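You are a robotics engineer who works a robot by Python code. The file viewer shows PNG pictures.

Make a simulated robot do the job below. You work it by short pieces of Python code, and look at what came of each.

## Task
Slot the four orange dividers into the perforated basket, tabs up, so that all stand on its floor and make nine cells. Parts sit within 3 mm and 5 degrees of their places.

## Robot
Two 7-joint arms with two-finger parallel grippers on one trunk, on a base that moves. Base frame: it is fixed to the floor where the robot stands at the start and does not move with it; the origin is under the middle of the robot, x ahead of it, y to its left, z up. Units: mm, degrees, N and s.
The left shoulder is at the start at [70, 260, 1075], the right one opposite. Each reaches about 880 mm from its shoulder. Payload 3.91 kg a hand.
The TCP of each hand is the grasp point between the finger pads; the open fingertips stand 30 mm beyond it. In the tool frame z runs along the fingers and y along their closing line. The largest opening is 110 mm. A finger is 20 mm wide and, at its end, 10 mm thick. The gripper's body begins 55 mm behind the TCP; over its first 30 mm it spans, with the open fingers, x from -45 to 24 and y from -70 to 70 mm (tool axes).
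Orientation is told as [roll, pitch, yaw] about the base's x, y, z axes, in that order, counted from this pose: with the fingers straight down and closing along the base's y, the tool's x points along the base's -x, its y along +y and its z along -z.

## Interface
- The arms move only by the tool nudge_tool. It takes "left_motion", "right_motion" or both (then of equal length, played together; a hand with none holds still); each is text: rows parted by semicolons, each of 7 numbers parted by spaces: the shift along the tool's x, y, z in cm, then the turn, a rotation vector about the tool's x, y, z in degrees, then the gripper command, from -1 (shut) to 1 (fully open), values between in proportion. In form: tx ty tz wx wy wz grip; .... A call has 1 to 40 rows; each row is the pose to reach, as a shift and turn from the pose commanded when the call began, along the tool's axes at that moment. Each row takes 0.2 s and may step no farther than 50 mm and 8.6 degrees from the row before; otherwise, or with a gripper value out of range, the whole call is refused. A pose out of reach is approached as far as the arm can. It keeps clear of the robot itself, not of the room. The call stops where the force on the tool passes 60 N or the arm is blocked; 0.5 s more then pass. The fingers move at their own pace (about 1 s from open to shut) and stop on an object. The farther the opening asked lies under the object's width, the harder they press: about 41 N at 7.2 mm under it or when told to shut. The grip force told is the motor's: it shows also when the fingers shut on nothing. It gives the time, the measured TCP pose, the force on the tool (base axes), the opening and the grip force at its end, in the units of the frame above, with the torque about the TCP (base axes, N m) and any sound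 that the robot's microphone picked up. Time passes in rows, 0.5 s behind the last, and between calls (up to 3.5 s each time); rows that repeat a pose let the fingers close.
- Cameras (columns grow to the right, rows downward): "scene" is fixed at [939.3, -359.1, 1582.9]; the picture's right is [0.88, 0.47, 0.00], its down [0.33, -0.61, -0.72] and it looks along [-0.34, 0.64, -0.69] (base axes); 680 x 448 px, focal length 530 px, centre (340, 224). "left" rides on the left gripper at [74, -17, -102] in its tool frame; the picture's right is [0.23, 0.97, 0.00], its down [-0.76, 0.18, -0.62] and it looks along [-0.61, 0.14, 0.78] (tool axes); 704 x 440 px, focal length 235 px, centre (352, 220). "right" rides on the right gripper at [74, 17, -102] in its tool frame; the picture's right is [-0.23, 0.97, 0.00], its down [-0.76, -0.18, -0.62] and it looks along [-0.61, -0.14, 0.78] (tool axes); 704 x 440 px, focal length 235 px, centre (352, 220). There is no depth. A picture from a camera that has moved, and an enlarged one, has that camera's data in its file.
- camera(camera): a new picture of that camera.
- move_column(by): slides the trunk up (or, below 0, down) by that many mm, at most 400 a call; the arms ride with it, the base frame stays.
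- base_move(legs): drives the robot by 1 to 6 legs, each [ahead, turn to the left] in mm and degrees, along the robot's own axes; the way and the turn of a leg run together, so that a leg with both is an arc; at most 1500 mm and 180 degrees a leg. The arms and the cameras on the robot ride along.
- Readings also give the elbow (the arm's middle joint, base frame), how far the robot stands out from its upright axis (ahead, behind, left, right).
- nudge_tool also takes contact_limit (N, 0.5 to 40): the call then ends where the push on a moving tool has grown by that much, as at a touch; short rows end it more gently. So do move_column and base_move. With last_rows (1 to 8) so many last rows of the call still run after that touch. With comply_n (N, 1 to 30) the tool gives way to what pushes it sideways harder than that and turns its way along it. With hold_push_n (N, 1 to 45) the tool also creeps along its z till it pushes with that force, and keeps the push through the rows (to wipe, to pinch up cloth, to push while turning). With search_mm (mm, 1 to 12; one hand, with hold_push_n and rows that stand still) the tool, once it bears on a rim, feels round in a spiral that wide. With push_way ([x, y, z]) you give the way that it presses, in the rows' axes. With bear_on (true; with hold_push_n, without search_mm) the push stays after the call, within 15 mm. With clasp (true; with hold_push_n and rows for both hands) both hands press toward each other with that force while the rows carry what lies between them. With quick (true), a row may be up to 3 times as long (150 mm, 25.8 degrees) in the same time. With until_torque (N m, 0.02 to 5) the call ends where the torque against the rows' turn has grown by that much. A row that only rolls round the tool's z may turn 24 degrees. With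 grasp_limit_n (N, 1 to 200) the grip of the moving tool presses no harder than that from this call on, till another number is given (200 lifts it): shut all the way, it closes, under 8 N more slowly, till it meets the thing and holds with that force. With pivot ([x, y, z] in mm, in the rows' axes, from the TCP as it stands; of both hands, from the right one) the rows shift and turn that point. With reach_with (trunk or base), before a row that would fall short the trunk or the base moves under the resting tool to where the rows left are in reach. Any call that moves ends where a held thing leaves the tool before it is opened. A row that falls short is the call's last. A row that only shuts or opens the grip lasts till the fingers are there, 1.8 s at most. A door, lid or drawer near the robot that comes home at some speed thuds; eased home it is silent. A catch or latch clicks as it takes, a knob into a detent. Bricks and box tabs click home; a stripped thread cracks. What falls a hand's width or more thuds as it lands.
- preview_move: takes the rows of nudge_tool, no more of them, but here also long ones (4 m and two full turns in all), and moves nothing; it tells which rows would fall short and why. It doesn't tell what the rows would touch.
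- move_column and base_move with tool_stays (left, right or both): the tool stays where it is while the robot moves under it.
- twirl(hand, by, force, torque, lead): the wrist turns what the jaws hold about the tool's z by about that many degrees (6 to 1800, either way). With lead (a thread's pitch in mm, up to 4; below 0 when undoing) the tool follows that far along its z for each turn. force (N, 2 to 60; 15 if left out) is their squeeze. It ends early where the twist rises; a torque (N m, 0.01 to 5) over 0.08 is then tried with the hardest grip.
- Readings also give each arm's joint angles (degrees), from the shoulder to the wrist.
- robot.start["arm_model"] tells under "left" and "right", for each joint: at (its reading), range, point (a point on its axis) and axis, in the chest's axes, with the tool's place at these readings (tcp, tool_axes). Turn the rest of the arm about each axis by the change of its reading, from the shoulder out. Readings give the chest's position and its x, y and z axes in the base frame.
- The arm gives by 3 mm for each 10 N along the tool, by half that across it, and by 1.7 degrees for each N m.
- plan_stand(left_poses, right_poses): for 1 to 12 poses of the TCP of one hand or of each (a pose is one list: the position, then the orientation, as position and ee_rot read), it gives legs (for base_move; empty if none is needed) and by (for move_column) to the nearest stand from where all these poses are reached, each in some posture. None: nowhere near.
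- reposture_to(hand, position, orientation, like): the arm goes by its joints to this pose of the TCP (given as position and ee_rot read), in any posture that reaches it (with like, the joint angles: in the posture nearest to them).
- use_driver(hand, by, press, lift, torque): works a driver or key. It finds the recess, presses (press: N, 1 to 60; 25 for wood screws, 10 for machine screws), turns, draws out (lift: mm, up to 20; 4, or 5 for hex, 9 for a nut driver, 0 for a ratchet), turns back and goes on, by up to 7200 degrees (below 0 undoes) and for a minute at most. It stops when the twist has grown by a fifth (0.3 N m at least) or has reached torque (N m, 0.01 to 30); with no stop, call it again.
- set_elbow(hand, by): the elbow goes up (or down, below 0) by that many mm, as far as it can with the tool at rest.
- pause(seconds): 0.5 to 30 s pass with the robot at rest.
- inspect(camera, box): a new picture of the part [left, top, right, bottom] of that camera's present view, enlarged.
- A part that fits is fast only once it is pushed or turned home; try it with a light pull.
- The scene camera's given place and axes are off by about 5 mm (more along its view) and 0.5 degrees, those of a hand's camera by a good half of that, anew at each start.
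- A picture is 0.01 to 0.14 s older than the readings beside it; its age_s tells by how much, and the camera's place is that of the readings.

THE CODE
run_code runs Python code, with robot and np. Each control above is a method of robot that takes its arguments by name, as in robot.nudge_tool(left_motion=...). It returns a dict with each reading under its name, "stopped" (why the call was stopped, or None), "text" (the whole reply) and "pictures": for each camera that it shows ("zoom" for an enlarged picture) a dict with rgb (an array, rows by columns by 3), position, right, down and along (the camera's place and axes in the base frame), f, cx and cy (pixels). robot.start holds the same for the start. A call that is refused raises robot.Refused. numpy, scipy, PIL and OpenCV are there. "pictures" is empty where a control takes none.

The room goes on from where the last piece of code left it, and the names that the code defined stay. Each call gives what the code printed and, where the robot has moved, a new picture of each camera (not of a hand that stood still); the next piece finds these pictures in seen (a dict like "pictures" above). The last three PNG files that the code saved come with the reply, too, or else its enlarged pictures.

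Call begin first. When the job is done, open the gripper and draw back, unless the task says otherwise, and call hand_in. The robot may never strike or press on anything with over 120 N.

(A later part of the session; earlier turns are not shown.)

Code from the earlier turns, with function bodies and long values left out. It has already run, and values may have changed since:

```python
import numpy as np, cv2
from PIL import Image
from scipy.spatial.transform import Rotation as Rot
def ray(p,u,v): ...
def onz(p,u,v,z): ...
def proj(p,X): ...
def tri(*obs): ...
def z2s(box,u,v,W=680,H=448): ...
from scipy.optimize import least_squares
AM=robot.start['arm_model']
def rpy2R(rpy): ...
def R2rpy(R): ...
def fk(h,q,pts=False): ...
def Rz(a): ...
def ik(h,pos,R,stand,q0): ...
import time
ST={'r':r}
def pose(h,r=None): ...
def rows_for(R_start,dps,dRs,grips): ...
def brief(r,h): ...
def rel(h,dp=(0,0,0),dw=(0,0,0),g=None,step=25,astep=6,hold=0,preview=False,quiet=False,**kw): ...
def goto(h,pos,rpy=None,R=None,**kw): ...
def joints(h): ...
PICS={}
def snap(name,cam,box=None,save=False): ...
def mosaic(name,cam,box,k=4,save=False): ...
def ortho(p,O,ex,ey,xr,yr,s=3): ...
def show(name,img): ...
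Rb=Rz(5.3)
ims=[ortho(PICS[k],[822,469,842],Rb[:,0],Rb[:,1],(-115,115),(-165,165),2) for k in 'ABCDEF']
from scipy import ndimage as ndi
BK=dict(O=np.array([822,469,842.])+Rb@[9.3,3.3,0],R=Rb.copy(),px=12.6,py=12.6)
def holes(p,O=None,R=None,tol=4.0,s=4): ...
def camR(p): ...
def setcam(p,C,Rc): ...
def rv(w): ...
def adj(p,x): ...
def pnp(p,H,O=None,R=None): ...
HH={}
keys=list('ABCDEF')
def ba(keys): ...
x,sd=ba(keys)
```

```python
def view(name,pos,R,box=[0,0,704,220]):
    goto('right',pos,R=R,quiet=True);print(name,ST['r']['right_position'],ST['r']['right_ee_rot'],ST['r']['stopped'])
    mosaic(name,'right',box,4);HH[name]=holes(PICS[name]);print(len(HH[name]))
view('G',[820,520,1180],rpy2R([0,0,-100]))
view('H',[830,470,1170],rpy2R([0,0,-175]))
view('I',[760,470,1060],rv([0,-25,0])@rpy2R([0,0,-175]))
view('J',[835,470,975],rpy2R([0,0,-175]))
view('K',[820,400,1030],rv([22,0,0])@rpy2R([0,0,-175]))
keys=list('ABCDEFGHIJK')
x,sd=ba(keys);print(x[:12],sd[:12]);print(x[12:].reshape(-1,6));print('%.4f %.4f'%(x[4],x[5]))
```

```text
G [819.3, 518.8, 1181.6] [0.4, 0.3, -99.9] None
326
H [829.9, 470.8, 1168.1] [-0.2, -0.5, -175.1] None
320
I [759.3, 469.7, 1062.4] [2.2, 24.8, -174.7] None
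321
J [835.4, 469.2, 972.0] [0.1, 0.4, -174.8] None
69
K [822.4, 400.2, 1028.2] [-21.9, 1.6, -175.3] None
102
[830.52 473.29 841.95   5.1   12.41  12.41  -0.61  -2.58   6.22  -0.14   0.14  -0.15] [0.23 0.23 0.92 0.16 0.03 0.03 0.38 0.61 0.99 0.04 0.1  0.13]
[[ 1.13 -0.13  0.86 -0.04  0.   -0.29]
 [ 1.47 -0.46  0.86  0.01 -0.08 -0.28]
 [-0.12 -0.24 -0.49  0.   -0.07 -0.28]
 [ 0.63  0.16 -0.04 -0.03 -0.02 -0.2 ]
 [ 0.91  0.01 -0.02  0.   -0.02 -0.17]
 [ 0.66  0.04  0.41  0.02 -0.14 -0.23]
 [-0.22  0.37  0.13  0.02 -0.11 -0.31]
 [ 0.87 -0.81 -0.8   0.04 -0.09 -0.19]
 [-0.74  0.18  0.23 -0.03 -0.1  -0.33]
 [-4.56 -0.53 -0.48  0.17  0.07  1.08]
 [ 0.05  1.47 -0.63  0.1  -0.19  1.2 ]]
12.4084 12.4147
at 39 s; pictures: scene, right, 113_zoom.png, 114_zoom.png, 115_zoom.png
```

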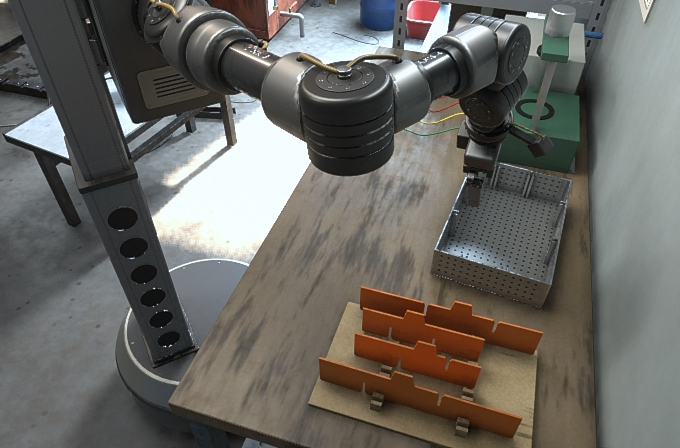

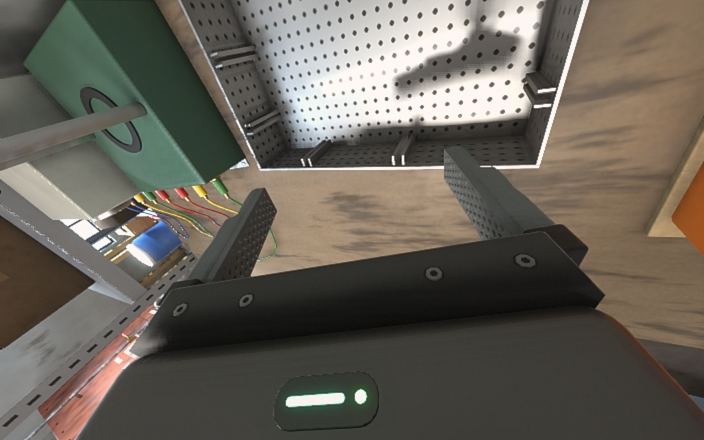

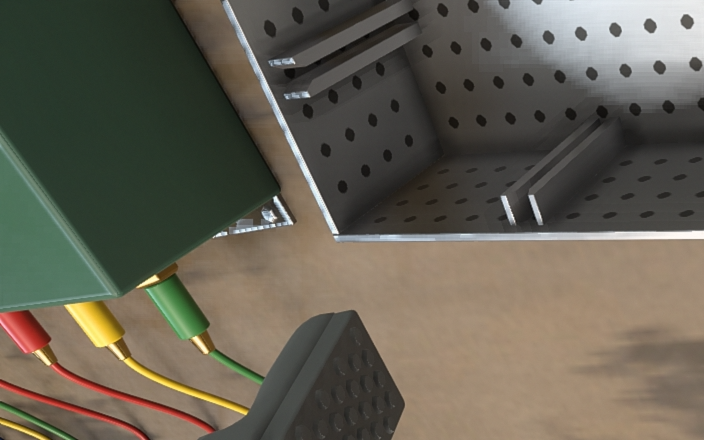

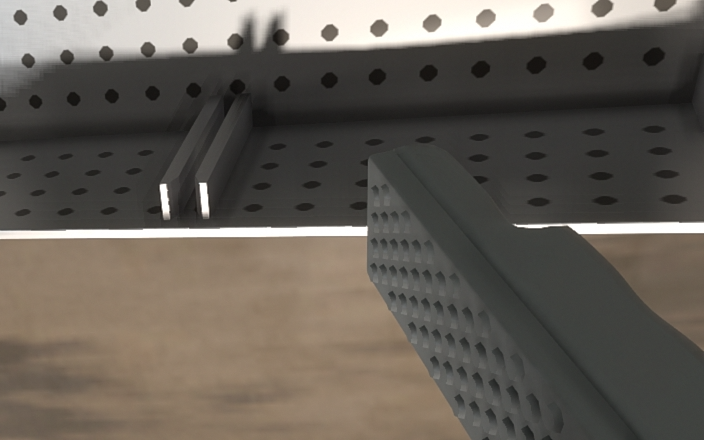

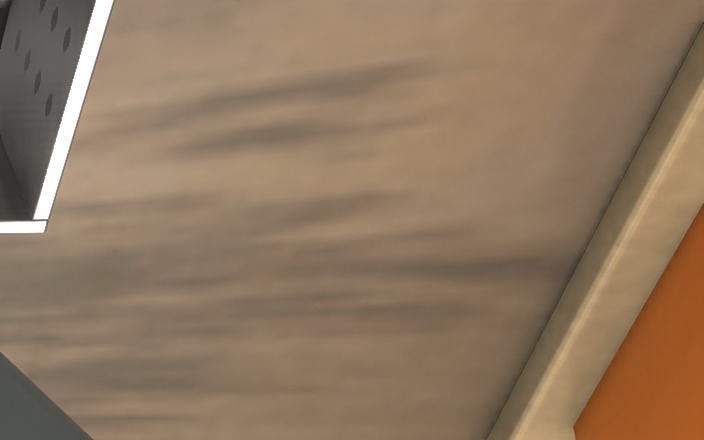

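```python
print(ST['r']['text'])
S2=seen['scene']
for n,(u,v) in dict(b1=(432,247),b2=(551,283),b3=(573,175),b4=(470,163)).items(): print(n,onz(S2,u,v,903))
ims=[ortho(PICS[k],[840,460,845],Rb[:,0],Rb[:,1],(-170,170),(-230,230),1.3) for k in 'IJK']
show('o',np.hstack(ims))
p=snap('s','scene',[390,120,600,320],True)
```

```text
time: 39.3
left_position: [117.7, 979.9, 1286.2]
left_ee_rot: [0.1, -0.1, 55.5]
left_wrist_force: [-0.3, -1.2, -0.8]
left_moment: [0.02, -0.03, -0.01]
left_finger_gap: 109.9
left_grasp_force: 0.1
left_joint angles: [145.6, 23.4, -144.4, 75.0, -83.9, 53.2, 119.3]
left_elbow: [-45.4, 789.3, 1513.0]
right_position: [822.4, 400.2, 1028.2]
right_ee_rot: [-21.9, 1.6, -175.3]
right_wrist_force: [0.1, 0.1, -0.7]
right_moment: [-0.05, 0.0, 0.0]
right_finger_gap: 109.9
right_grasp_force: 0.1
right_joint angles: [125.5, 81.6, -122.5, 101.8, -70.3, 10.9, -17.6]
right_elbow: [719.2, 88.7, 1266.9]
right joints allow a turn about the tool's z of: [190.0, -150.0]
trunk travel left (down, up): [-745.0, 195.0]
robot x, y, heading: [116.6, 324.0, 55.4]
stands out: [593.0, 284.0, 474.0, 698.0]
chest position: [115.0, 325.2, 1234.7]
chest axes: [[0.5651, 0.825, 0.0004], [-0.825, 0.5651, 0.0006], [0.0002, -0.0007, 1.0]]
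b1 [778.75 290.11 903.  ]
b2 [982.55 305.08 903.  ]
b3 [960.57 617.12 903.  ]
b4 [761.82 557.08 903.  ]
at 39 s; pictures: o.png, s.png
```

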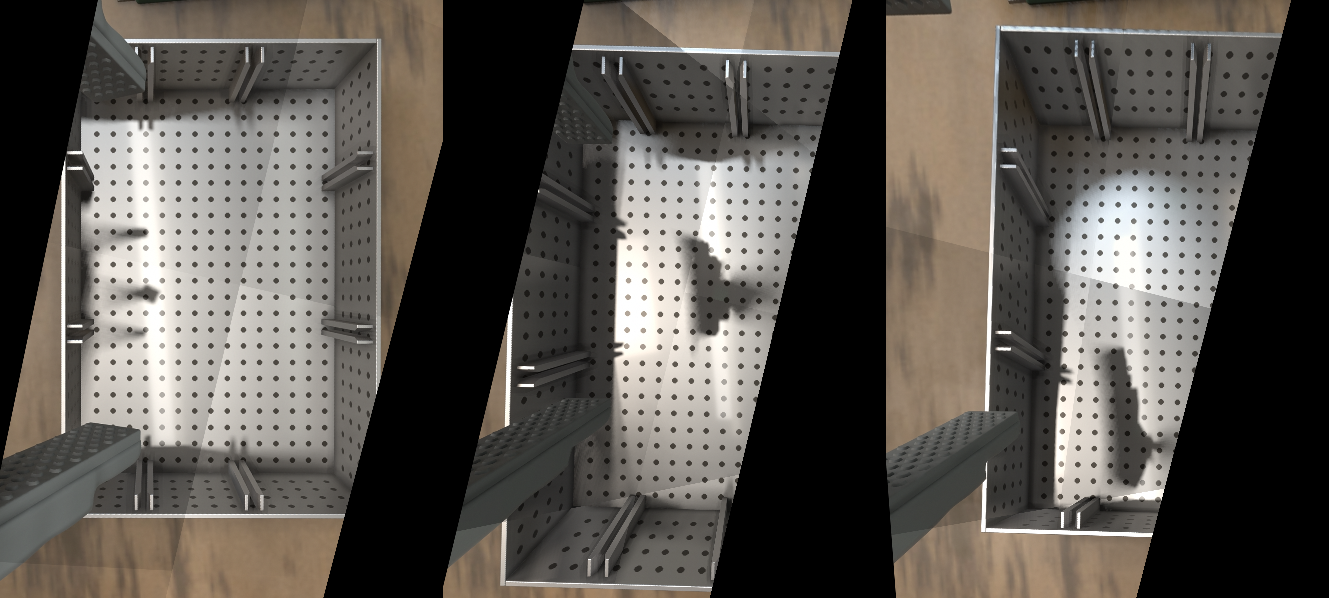

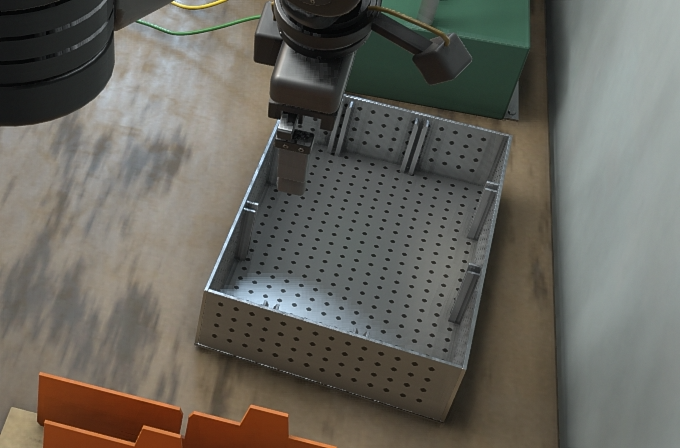

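```python
keys1=list('ABCDEFGHI')
x,sd=ba(keys1);print(x[:12],sd[:12]);print(x[12:].reshape(-1,6));print('%.4f %.4f'%(x[4],x[5]))
X1=x.copy()
BK.update(O=x[:3].copy(),R=Rz(x[3]),px=x[4],py=x[5]);BK1=dict(BK);HE=x[6:12].copy()
goto('right',[880,445,1100],[0,0,-176]);joints('right')
p=mosaic('L','right',[0,0,704,220],4)
q=adj(p,HE);Rb=Rz(4)
show('o',ortho(q,[877,448,BK['O'][2]],Rb[:,0],Rb[:,1],(-140,140),(-190,190),2.5))
```

```text
[830.15 473.63 845.63   5.26  12.47  12.47  -0.82   0.13   1.37  -0.1    0.1   -0.06] [0.23 0.24 1.19 0.19 0.04 0.04 0.42 0.76 1.24 0.04 0.12 0.16]
[[ 0.19 -0.03  0.71 -0.02  0.04 -0.04]
 [ 0.8   0.04  0.66  0.06 -0.08 -0.03]
 [-0.49  0.36 -0.7   0.04 -0.09 -0.03]
 [-0.28  0.29 -0.47 -0.    0.01  0.05]
 [ 0.16 -0.16 -0.35 -0.01  0.03  0.08]
 [ 0.34 -0.12  0.07 -0.02 -0.11  0.02]
 [-0.65  0.26  0.45 -0.01 -0.07 -0.05]
 [-0.03 -0.69 -0.53  0.07 -0.04  0.06]
 [ 0.05  0.11  0.17 -0.04 -0.08 -0.08]]
12.4676 12.4744
t 40.9 right p [878.6, 446.1, 1103.6] rot [0.1, -0.4, -176.4] F [-1.2, -0.6, 0.0] M [0.02, 0.03, -0.04] gap 109.9 gf 0.1 stop None
["right joints allow a turn about the tool's z of: [190.0, -150.0]"]
[127.2, 49.8, -136.6, 69.6, -83.2, 27.4, -26.4] [725.1, 262.5, 1373.8]
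at 41 s; pictures: scene, right, o.png
```

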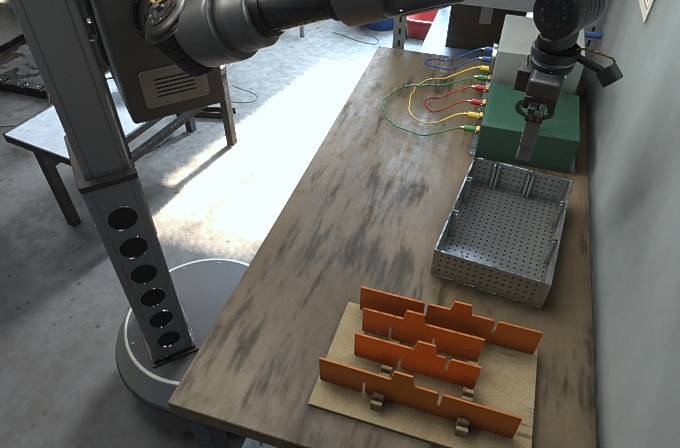

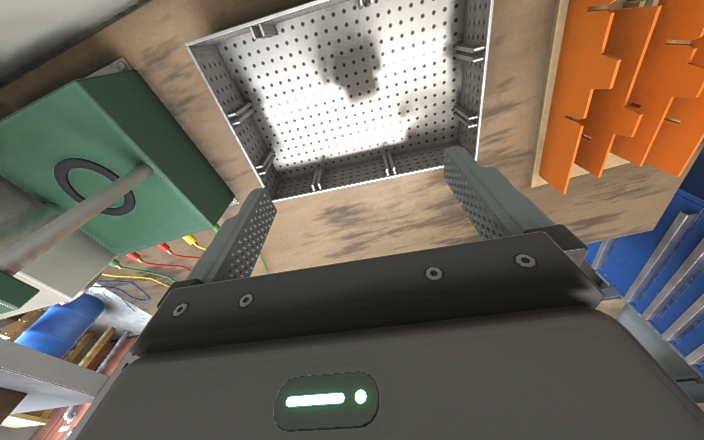

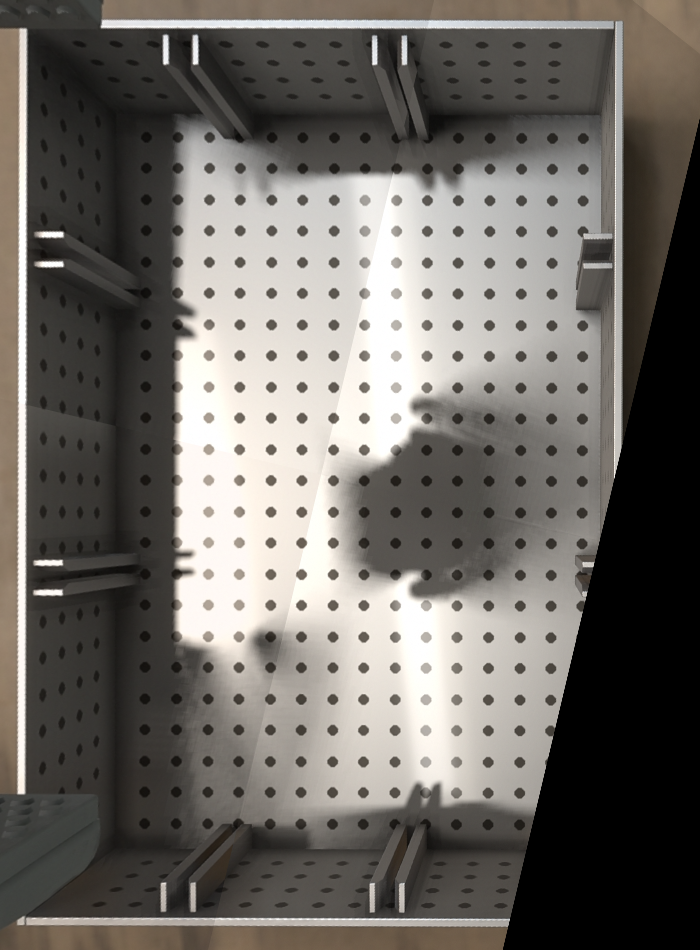

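```python
CAM1={}
for k in keys1:
    CAM1[k]=pnp(PICS[k],HH[k])[0]
def basket_from(p,O=None,R=None,he=None,tol=4):
    """basket pose in base frame as seen from picture p (camera taken as right)"""
    O=BK['O'] if O is None else O;R=BK['R'] if R is None else R
    q=adj(p,HE if he is None else he)
    H=holes(q,O,R,tol)
    q2,x,e=pnp(q,H,O,R)
    H=holes(q2,O,R,1.5);q2,x,e=pnp(q,H,O,R)
    # rigid map taking q2 -> q
    dR=camR(q)@camR(q2).T
    return q['position']+dR@(O-q2['position']),dR@R,len(H),e,q2
O2=np.array([883,446,BK['O'][2]]);R2=Rz(3.9)
for k in 'JKL':
    O,R,n,e,_=basket_from(PICS[k],O2,R2);print(k,O,Rot.from_matrix(R).as_euler('xyz',degrees=True),n,e)
O1,R1=BK1['O'],BK1['R']
# height scan by edge correlation of rim and rib tops
def edge(im): 
    g=cv2.GaussianBlur(im.mean(2).astype(np.float32),(0,0),1);return np.log(g+20)-cv2.GaussianBlur(np.log(g+20),(0,0),5)
for nm,xr,yr in [('rib',(-97,-88),(-62,62)),('rim',(-106,-98),(-100,100))]:
    sc=[]
    for h in np.arange(50,75,0.5):
        E=[edge(ortho(CAM1[k],O1+[0,0,h],R1[:,0],R1[:,1],xr,yr,5)) for k in 'ACFGHI']
        sc.append((np.clip(np.mean(E,0),0,None)**2).mean())
    print(nm,np.arange(50,75,0.5)[np.argmax(sc)])
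ims=[ortho(CAM1[k],O1+[0,0,60],R1[:,0],R1[:,1],(-110,110),(-160,160),3) for k in 'HI']
show('o',np.hstack(ims))
```

```text
Traceback (most recent call last):
  File "code16", line 17, in <module>
    O,R,n,e,_=basket_from(PICS[k],O2,R2);print(k,O,Rot.from_matrix(R).as_euler('xyz',degrees=True),n,e)
              ~~~~~~~~~~~^^^^^^^^^^^^^^^
  File "code16", line 10, in basket_from
    q2,x,e=pnp(q,H,O,R)
           ~~~^^^^^^^^^
  File "code12", line 33, in pnp
    X=O+np.c_[H[:,0]*BK['px'],H[:,1]*BK['py'],0*H[:,0]]@R.T
              ~^^^^^
IndexError: too many indices for array: array is 1-dimensional, but 2 were indexed
at 41 s; pictures: none, as the robot has not moved
```

```python
for k in 'KL':
    O,R,n,e,_=basket_from(PICS[k],O2,R2);print(k,O,Rot.from_matrix(R).as_euler('xyz',degrees=True),n,e)
O1,R1=BK1['O'],BK1['R']
def edge(im): 
    g=cv2.GaussianBlur(im.mean(2).astype(np.float32),(0,0),1);return np.log(g+20)-cv2.GaussianBlur(np.log(g+20),(0,0),5)
for nm,xr,yr in [('rib',(-97,-88),(-62,62)),('rim',(-106,-98),(-100,100))]:
    sc=[]
    for h in np.arange(50,75,0.5):
        E=[edge(ortho(CAM1[k],O1+[0,0,h],R1[:,0],R1[:,1],xr,yr,5)) for k in 'ACFGHI']
        sc.append((np.clip(np.mean(E,0),0,None)**2).mean())
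    print(nm,np.arange(50,75,0.5)[np.argmax(sc)])
ims=[ortho(CAM1[k],O1+[0,0,60],R1[:,0],R1[:,1],(-110,110),(-160,160),3) for k in 'HI']
show('o',np.hstack(ims))
```

```text
K [883.5  448.3  846.07] [ 0.05 -0.05  3.74] 219 0.32315724175953164
L [882.94 445.99 845.77] [0.02 0.04 3.83] 310 0.251347377096522
rib 58.5
rim 62.5
at 41 s; pictures: o.png
```

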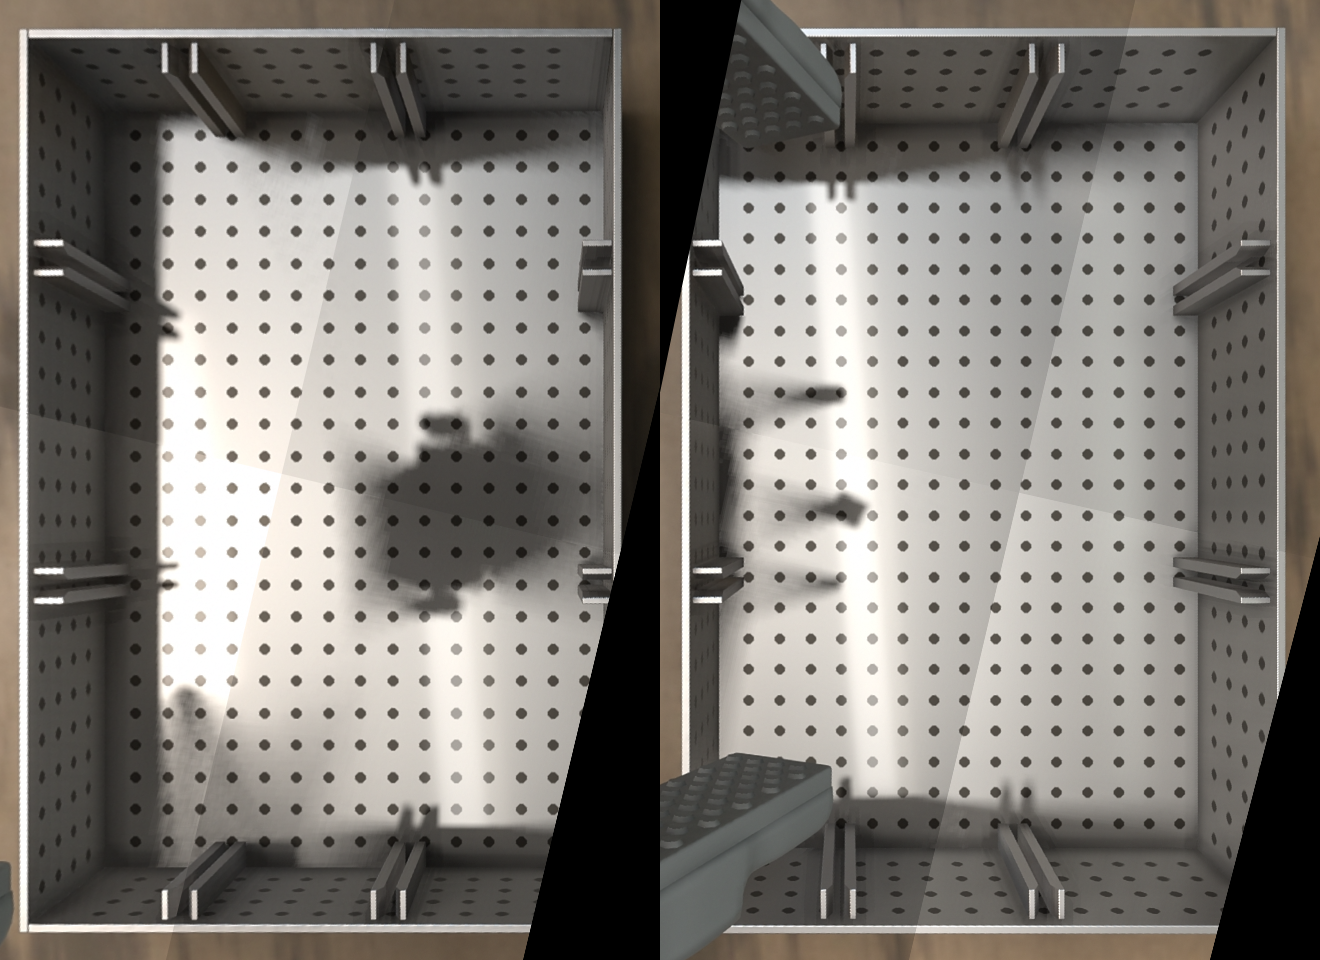

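```python
def prof(k,h,xr,yr,axis,s=10):
    im=ortho(CAM1[k],O1+[0,0,h],R1[:,0],R1[:,1],xr,yr,s).mean(2)
    if axis=='x': v=im.mean(0);c=np.arange(len(v))/s+xr[0]+.5/s
    else: v=im.mean(1)[::-1];c=np.arange(len(v))/s+yr[0]+.5/s
    th=(v.max()+np.median(v))/2;lab,n=ndi.label(v>th)
    return [(round(c[lab==i+1].min(),1),round(c[lab==i+1].max(),1)) for i in range(n)]
for k in 'AGHI':
    print(k)
    for nm,a in dict(xtop=(58.5,(-60,30),(139,143),'x'),xbot=(58.5,(-60,30),(-143,-139),'x'),yl=(58.5,(-96,-92),(-45,85),'y'),yr=(58.5,(86,90),(-45,85),'y'),
        wl=(62.5,(-110,-92),(0,40),'x'),wr=(62.5,(88,104),(0,40),'x'),wt=(62.5,(-30,0),(140,156),'y'),wb=(62.5,(-30,0),(-156,-140),'y')).items():
        print('  ',nm,[tuple(map(float,t)) for t in prof(k,*a)])
BK.update(O=np.array([883.1,446.8,845.7]),R=Rz(3.8))
goto('right',[870,260,1050],[0,0,-120]);joints('right')
mosaic('R1','right',[0,0,704,220],4)
goto('right',[860,230,1020],[0,0,-80]);joints('right')
p=mosaic('R2','right',[0,0,704,330],4)
show('o',cv2.resize(p['rgb'],None,fx=.5,fy=.5,interpolation=cv2.INTER_AREA))
```

```text
A
   xtop [(-56.4, -54.8), (-46.4, -44.8), (13.5, 15.1), (23.5, 25.0)]
   xbot [(-56.4, -54.8), (-46.6, -44.8), (13.5, 15.0), (23.3, 25.0)]
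   yl [(-41.2, -39.4), (-31.2, -29.4), (68.6, 70.4), (78.4, 80.4)]
   yr [(-41.1, -39.6), (-31.2, -29.8), (18.2, 26.0), (27.6, 36.2), (38.0, 43.0), (68.8, 70.2), (78.6, 80.2)]
   wl [(-102.2, -99.8)]
   wr [(94.4, 96.6)]
   wt [(146.6, 149.2)]
   wb [(-149.8, -147.4)]
G
   xtop [(-56.4, -54.6), (-46.6, -44.8), (13.5, 15.1), (23.3, 25.0)]
   xbot [(-56.4, -54.8), (-46.6, -44.8), (13.5, 15.1), (23.3, 25.0)]
   yl [(-41.2, -39.2), (-31.4, -29.4), (68.6, 70.6), (78.4, 80.2)]
   yr [(-41.2, -39.4), (-31.2, -29.6), (68.6, 70.2), (78.6, 80.1)]
   wl [(-102.2, -99.8)]
   wr [(94.4, 96.8)]
   wt [(146.6, 149.0)]
   wb [(-148.4, -147.1)]
H
   xtop [(-56.4, -54.8), (-46.6, -44.8), (13.5, 15.0), (23.5, 24.8)]
   xbot [(-56.4, -54.8), (-46.4, -45.0), (13.5, 15.0), (23.3, 25.0)]
   yl [(-41.2, -39.4), (-31.4, -29.4), (68.6, 70.4), (78.4, 80.4)]
   yr [(-44.4, -42.8), (-42.2, -42.0), (-41.2, -39.4), (-31.2, -29.8), (68.8, 70.1), (78.8, 80.0)]
   wl [(-102.2, -99.8)]
   wr [(94.4, 96.6)]
   wt [(146.6, 149.0)]
   wb [(-149.8, -147.4)]
I
   xtop [(-46.6, -44.8), (13.6, 15.0), (23.3, 25.0)]
   xbot [(-56.4, -54.8), (-46.4, -44.8), (13.5, 15.1), (23.3, 25.0)]
   yl [(-41.2, -39.2), (-31.2, -29.4), (68.6, 70.4), (78.4, 80.4)]
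   yr [(-41.2, -39.4), (-31.2, -29.6), (68.8, 70.4), (78.6, 80.2)]
   wl [(-102.2, -99.9)]
   wr [(94.4, 95.0)]
   wt [(146.6, 149.0)]
   wb [(-149.8, -147.4)]
t 42.6 right p [872.5, 328.9, 1069.1] rot [0.2, 0.5, -140.5] F [0.3, -0.5, -0.1] M [-0.03, -0.02, 0.01] gap 109.9 gf 0.0 stop None
['right hand out of reach, approached as far as the arm can: row 7 (row 7: joint 3, 5 at its end (1 is at the shoulder); short by 13.0 mm and 4.0 degrees)', "right joints allow a turn about the tool's z of: [230.0, -100.0]"]
[140.7, 67.5, -144.8, 85.0, -84.8, 17.3, -64.2] [721.0, 147.5, 1343.6]
t 43.2 right p [873.4, 327.5, 1066.6] rot [0.2, 0.4, -137.8] F [-0.3, 0.1, -0.3] M [0.0, 0.02, 0.01] gap 109.9 gf 0.1 stop None
['right hand out of reach, approached as far as the arm can: row 1 (row 1: joint 3, 5 at its end (1 is at the shoulder); short by 6.0 mm and 3.0 degrees)', "right joints allow a turn about the tool's z of: [240.0, -100.0]"]
[140.7, 67.9, -145.1, 85.1, -84.6, 17.0, -67.3] [720.7, 140.6, 1339.3]
at 43 s; pictures: scene, right, o.png
```

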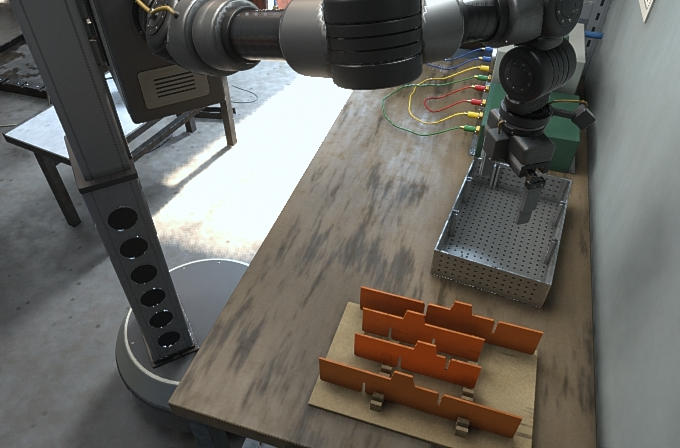

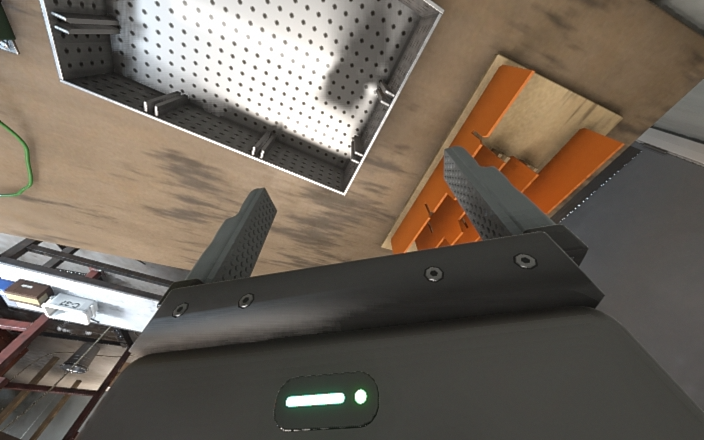

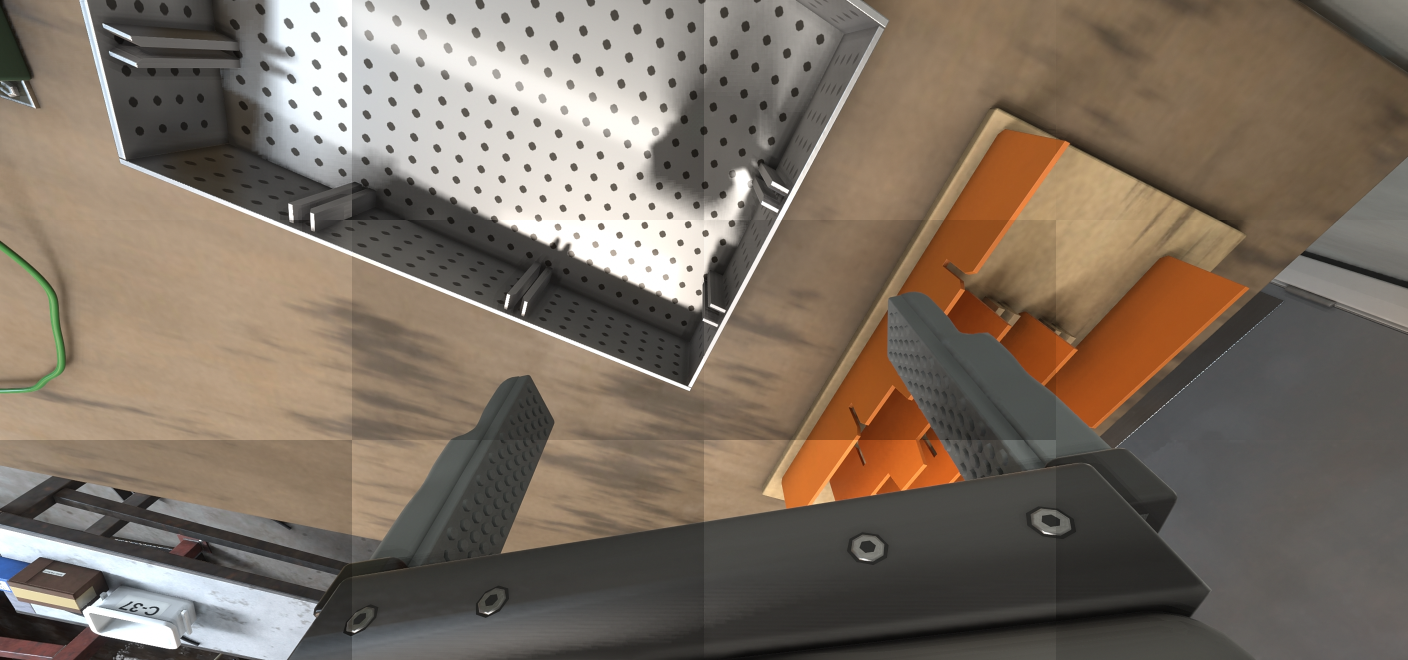

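```python
def ik2(h,pos,R,stand,q0,w=3):
    x,y,hd,zc=stand
    p=Rz(-hd)@(np.array(pos)-[x,y,zc]);Rt=Rz(-hd)@R
    rg=np.array(AM[h]['range']);mid=rg.mean(1);hw=(rg[:,1]-rg[:,0])/2
    def f(q):
        a,b=fk(h,q);m=hw-abs(q-mid)
        return np.r_[a-p,300*Rot.from_matrix(b@Rt.T).as_rotvec(),w*np.exp(-m[:6]/15),0.002*(q-q0)]
    s=least_squares(f,np.clip(q0,rg[:,0]+1,rg[:,1]-1),bounds=(rg[:,0],rg[:,1]),max_nfev=50)
    return s.x,np.linalg.norm(s.fun[:6]),np.min((hw-abs(s.x-mid))[:6])
path=[(860,30,930),(860,30,1030),(855,180,1030),(855,180,930),(860,320,1030),(880,460,1030),(880,460,920),(850,535,920),(850,535,1030),(805,455,920)]
t0=time.time()
for zc in [1234,1330,1410]:
  for q0 in [[16,122,-64,90,-45,31,-55],[-30,125,0,100,-50,20,-20],[100,60,-120,90,-70,10,-20],[114,8,117,106,55,14,0]]:
    q=np.array(q0,float);out=[]
    for P in path:
        q,e,m=ik2('right',P,rpy2R([0,0,-175]),(115,325,55.5,zc),q);out.append((e,m,q))
    print(zc,q0,'err',round(max(o[0] for o in out),1),'marg',[int(o[1]) for o in out]);print('     ',out[0][2].round(),out[3][2].round(),out[6][2].round())
print(time.time()-t0)
```

```text
1234 [16, 122, -64, 90, -45, 31, -55] err 9.1 marg [35, 26, 26, 36, 24, 11, 1, 0, 4, 6]
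      [ 12. 111. -67.  85. -37.  25. -48.] [-14. 111. -30.  95. -44.  17. -30.] [-65. 139.  12.  77. -32.  30.  -0.]
1234 [-30, 125, 0, 100, -50, 20, -20] err 9.1 marg [35, 26, 26, 36, 24, 11, 1, 0, 4, 6]
      [ 10. 112. -66.  85. -36.  26. -47.] [-14. 111. -30.  95. -44.  17. -30.] [-65. 139.  12.  77. -32.  30.  -0.]
1234 [100, 60, -120, 90, -70, 10, -20] err 9.1 marg [36, 26, 26, 36, 24, 11, 1, 0, 4, 6]
      [ 15. 111. -67.  84. -40.  24. -49.] [-14. 111. -30.  95. -44.  17. -30.] [-65. 139.  12.  77. -32.  30.  -0.]
1234 [114, 8, 117, 106, 55, 14, 0] err 0.0 marg [37, 33, 38, 30, 30, 23, 23, 22, 21, 24]
      [125.  55. 110.  84.  42.  24.  -5.] [113.  35. 117.  95.  49.  15.   9.] [100.  12. 123.  71.  59.  21.  55.]
1330 [16, 122, -64, 90, -45, 31, -55] err 75.3 marg [47, 35, 35, 24, 20, 3, 0, 0, 0, 0]
      [  5. 100. -66.  77. -30.  21. -47.] [-41.  99.  -4.  87. -45.   9. -35.] [-66. 142.  -1.  86. -12.  20.  10.]
1330 [-30, 125, 0, 100, -50, 20, -20] err 75.3 marg [46, 35, 35, 24, 20, 3, 0, 0, 0, 0]
      [ -5. 101. -60.  78. -26.  22. -44.] [-41.  99.  -4.  87. -45.   9. -35.] [-66. 142.  -1.  86. -12.  20.  10.]
1330 [100, 60, -120, 90, -70, 10, -20] err 75.3 marg [37, 36, 35, 24, 20, 3, 0, 0, 0, 0]
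      [ 52.  98. -98.  74. -46.  16. -57.] [-41.  99.  -4.  87. -45.   9. -35.] [-66. 142.  -1.  86. -12.  20.  10.]
1330 [114, 8, 117, 106, 55, 14, 0] err 0.0 marg [22, 37, 30, 24, 27, 23, 23, 23, 22, 24]
      [ 93.  57. 125.  73.  54.  12.   7.] [ 92.  36. 123.  85.  56.   4.  19.] [ 87.  13. 123.  60.  60.  12.  63.]
1410 [16, 122, -64, 90, -45, 31, -55] err 0.0 marg [53, 44, 35, 31, 20, 21, 29, 28, 22, 30]
      [ 12.  88. -73.  65. -31.  20. -51.] [ 29.  81. -66.  74. -52.   2. -48.] [  72.   44. -114.   45.  -54.   14.  -31.]
1410 [-30, 125, 0, 100, -50, 20, -20] err 0.0 marg [51, 44, 35, 31, 20, 21, 29, 28, 22, 30]
      [ -7.  88. -52.  65. -33.  19. -53.] [ 27.  81. -64.  74. -53.   1. -48.] [  72.   44. -114.   45.  -54.   14.  -31.]
1410 [100, 60, -120, 90, -70, 10, -20] err 0.0 marg [54, 45, 35, 31, 20, 21, 29, 28, 22, 30]
      [ 30.  88. -92.  66. -30.  20. -50.] [ 27.  81. -64.  74. -53.   1. -48.] [  72.   44. -114.   45.  -54.   14.  -31.]
1410 [114, 8, 117, 106, 55, 14, 0] err 0.0 marg [16, 24, 25, 22, 25, 24, 23, 23, 23, 26]
      [ 60.  53. 130.  53.  68.  -5.  29.] [ 74.  34. 125.  72.  62.  -5.  32.] [ 73.  17. 121.  41.  61.   8.  76.]
13.036842823028564
at 43 s; pictures: none, as the robot has not moved
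```

```python
r=robot.move_column(by=165);ST['r']=r;brief(r,'right')
goto('right',[860,330,1060],[0,0,-130]);joints('right')
q=goto('right',[860,230,1020],[0,0,-80],preview=True)
if 'short' not in q['text']:
    goto('right',[860,230,1020],[0,0,-80]);joints('right')
    p=mosaic('R2','right',[0,0,704,330],4)
    show('o',cv2.resize(p['rgb'],None,fx=.5,fy=.5,interpolation=cv2.INTER_AREA))
```

```text
t 45.9 right p [873.1, 327.2, 1230.3] rot [0.2, 0.4, -137.8] F [0.6, -0.4, -0.9] M [-0.01, 0.0, 0.0] gap 109.9 gf 0.1 stop None
t 47.7 right p [860.3, 330.4, 1060.3] rot [0.2, 0.1, -130.2] F [-0.9, 0.5, -0.1] M [-0.01, -0.03, 0.01] gap 109.9 gf 0.1 stop None
["right joints allow a turn about the tool's z of: [240.0, -100.0]"]
[104.8, 72.8, -127.1, 86.2, -67.4, 5.6, -71.1] [735.5, 148.8, 1411.0]
every row is in reach
t 50.1 right p [858.3, 229.8, 1019.7] rot [-0.3, 0.2, -80.0] F [-0.1, -0.1, 0.2] M [0.0, 0.0, -0.04] gap 109.9 gf 0.1 stop None
["right joints allow a turn about the tool's z of: [300.0, -40.0]"]
[96.1, 84.7, -122.8, 85.5, -63.4, 2.9, -133.3] [712.2, 77.7, 1391.4]
at 50 s; pictures: scene, right, left, o.png
```

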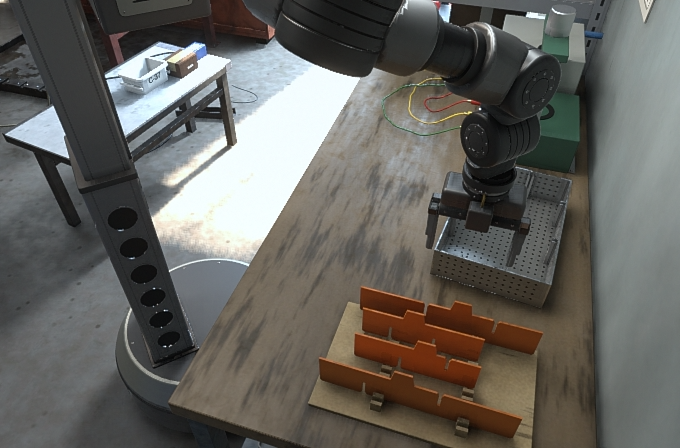

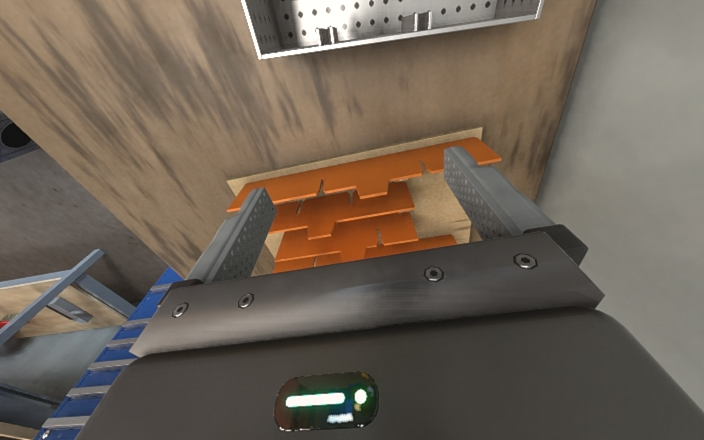

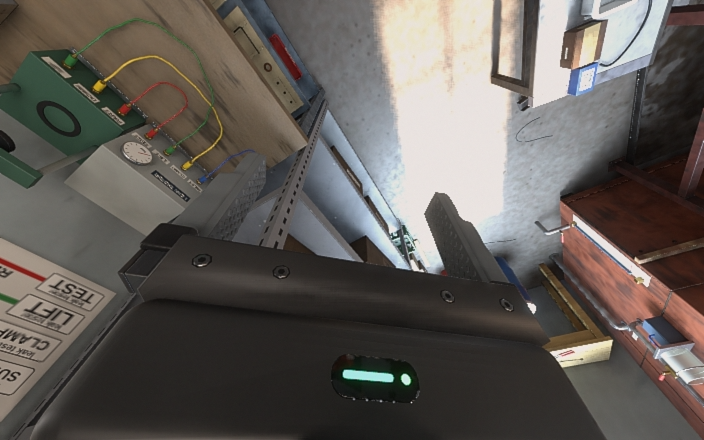

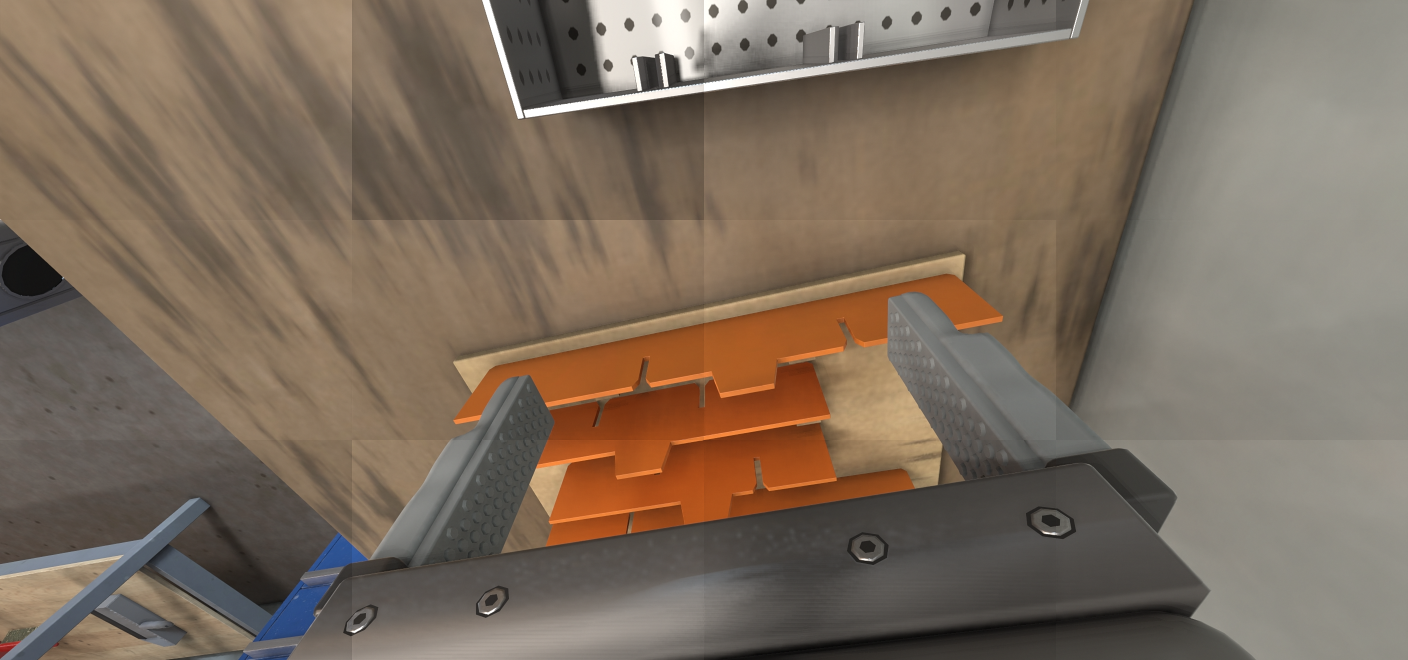

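```python
goto('right',[865,130,1040],[0,0,-80]);joints('right')
p=mosaic('R3','right',[176,0,528,220],4,True)
goto('right',[895,110,1080],[0,0,-170]);joints('right')
p=mosaic('R4','right',[176,0,528,220],4,True)
goto('right',[865,60,1040],[0,0,-260]);joints('right')
p=mosaic('R5','right',[176,0,528,220],4,True)
```

```text
t 51.6 right p [868.7, 129.5, 1040.7] rot [-0.1, -0.1, -80.0] F [-0.4, -0.8, 0.1] M [0.03, 0.0, -0.01] gap 109.9 gf 0.1 stop None
["right joints allow a turn about the tool's z of: [320.0, -20.0]"]
[97.5, 95.5, -117.3, 80.0, -70.5, 2.6, -149.3] [675.7, 16.1, 1384.2]
t 55.1 right p [893.8, 108.8, 1078.0] rot [-0.1, 0.1, -169.9] F [0.8, 0.3, 0.1] M [0.0, 0.0, -0.05] gap 109.9 gf 0.1 stop None
["right joints allow a turn about the tool's z of: [240.0, -100.0]"]
[98.0, 95.1, -108.3, 71.0, -79.9, 2.7, -68.3] [680.7, 20.5, 1385.7]
t 58.8 right p [864.5, 62.4, 1043.1] rot [0.1, -0.2, 100.0] F [-0.2, -0.3, 0.5] M [0.0, 0.01, -0.01] gap 109.9 gf 0.1 stop None
["right joints allow a turn about the tool's z of: [150.0, -200.0]"]
[96.4, 101.1, -115.8, 74.6, -70.9, 4.0, 20.0] [655.6, -10.1, 1383.6]
at 59 s; pictures: scene, right, R3.png, R4.png, R5.png
```

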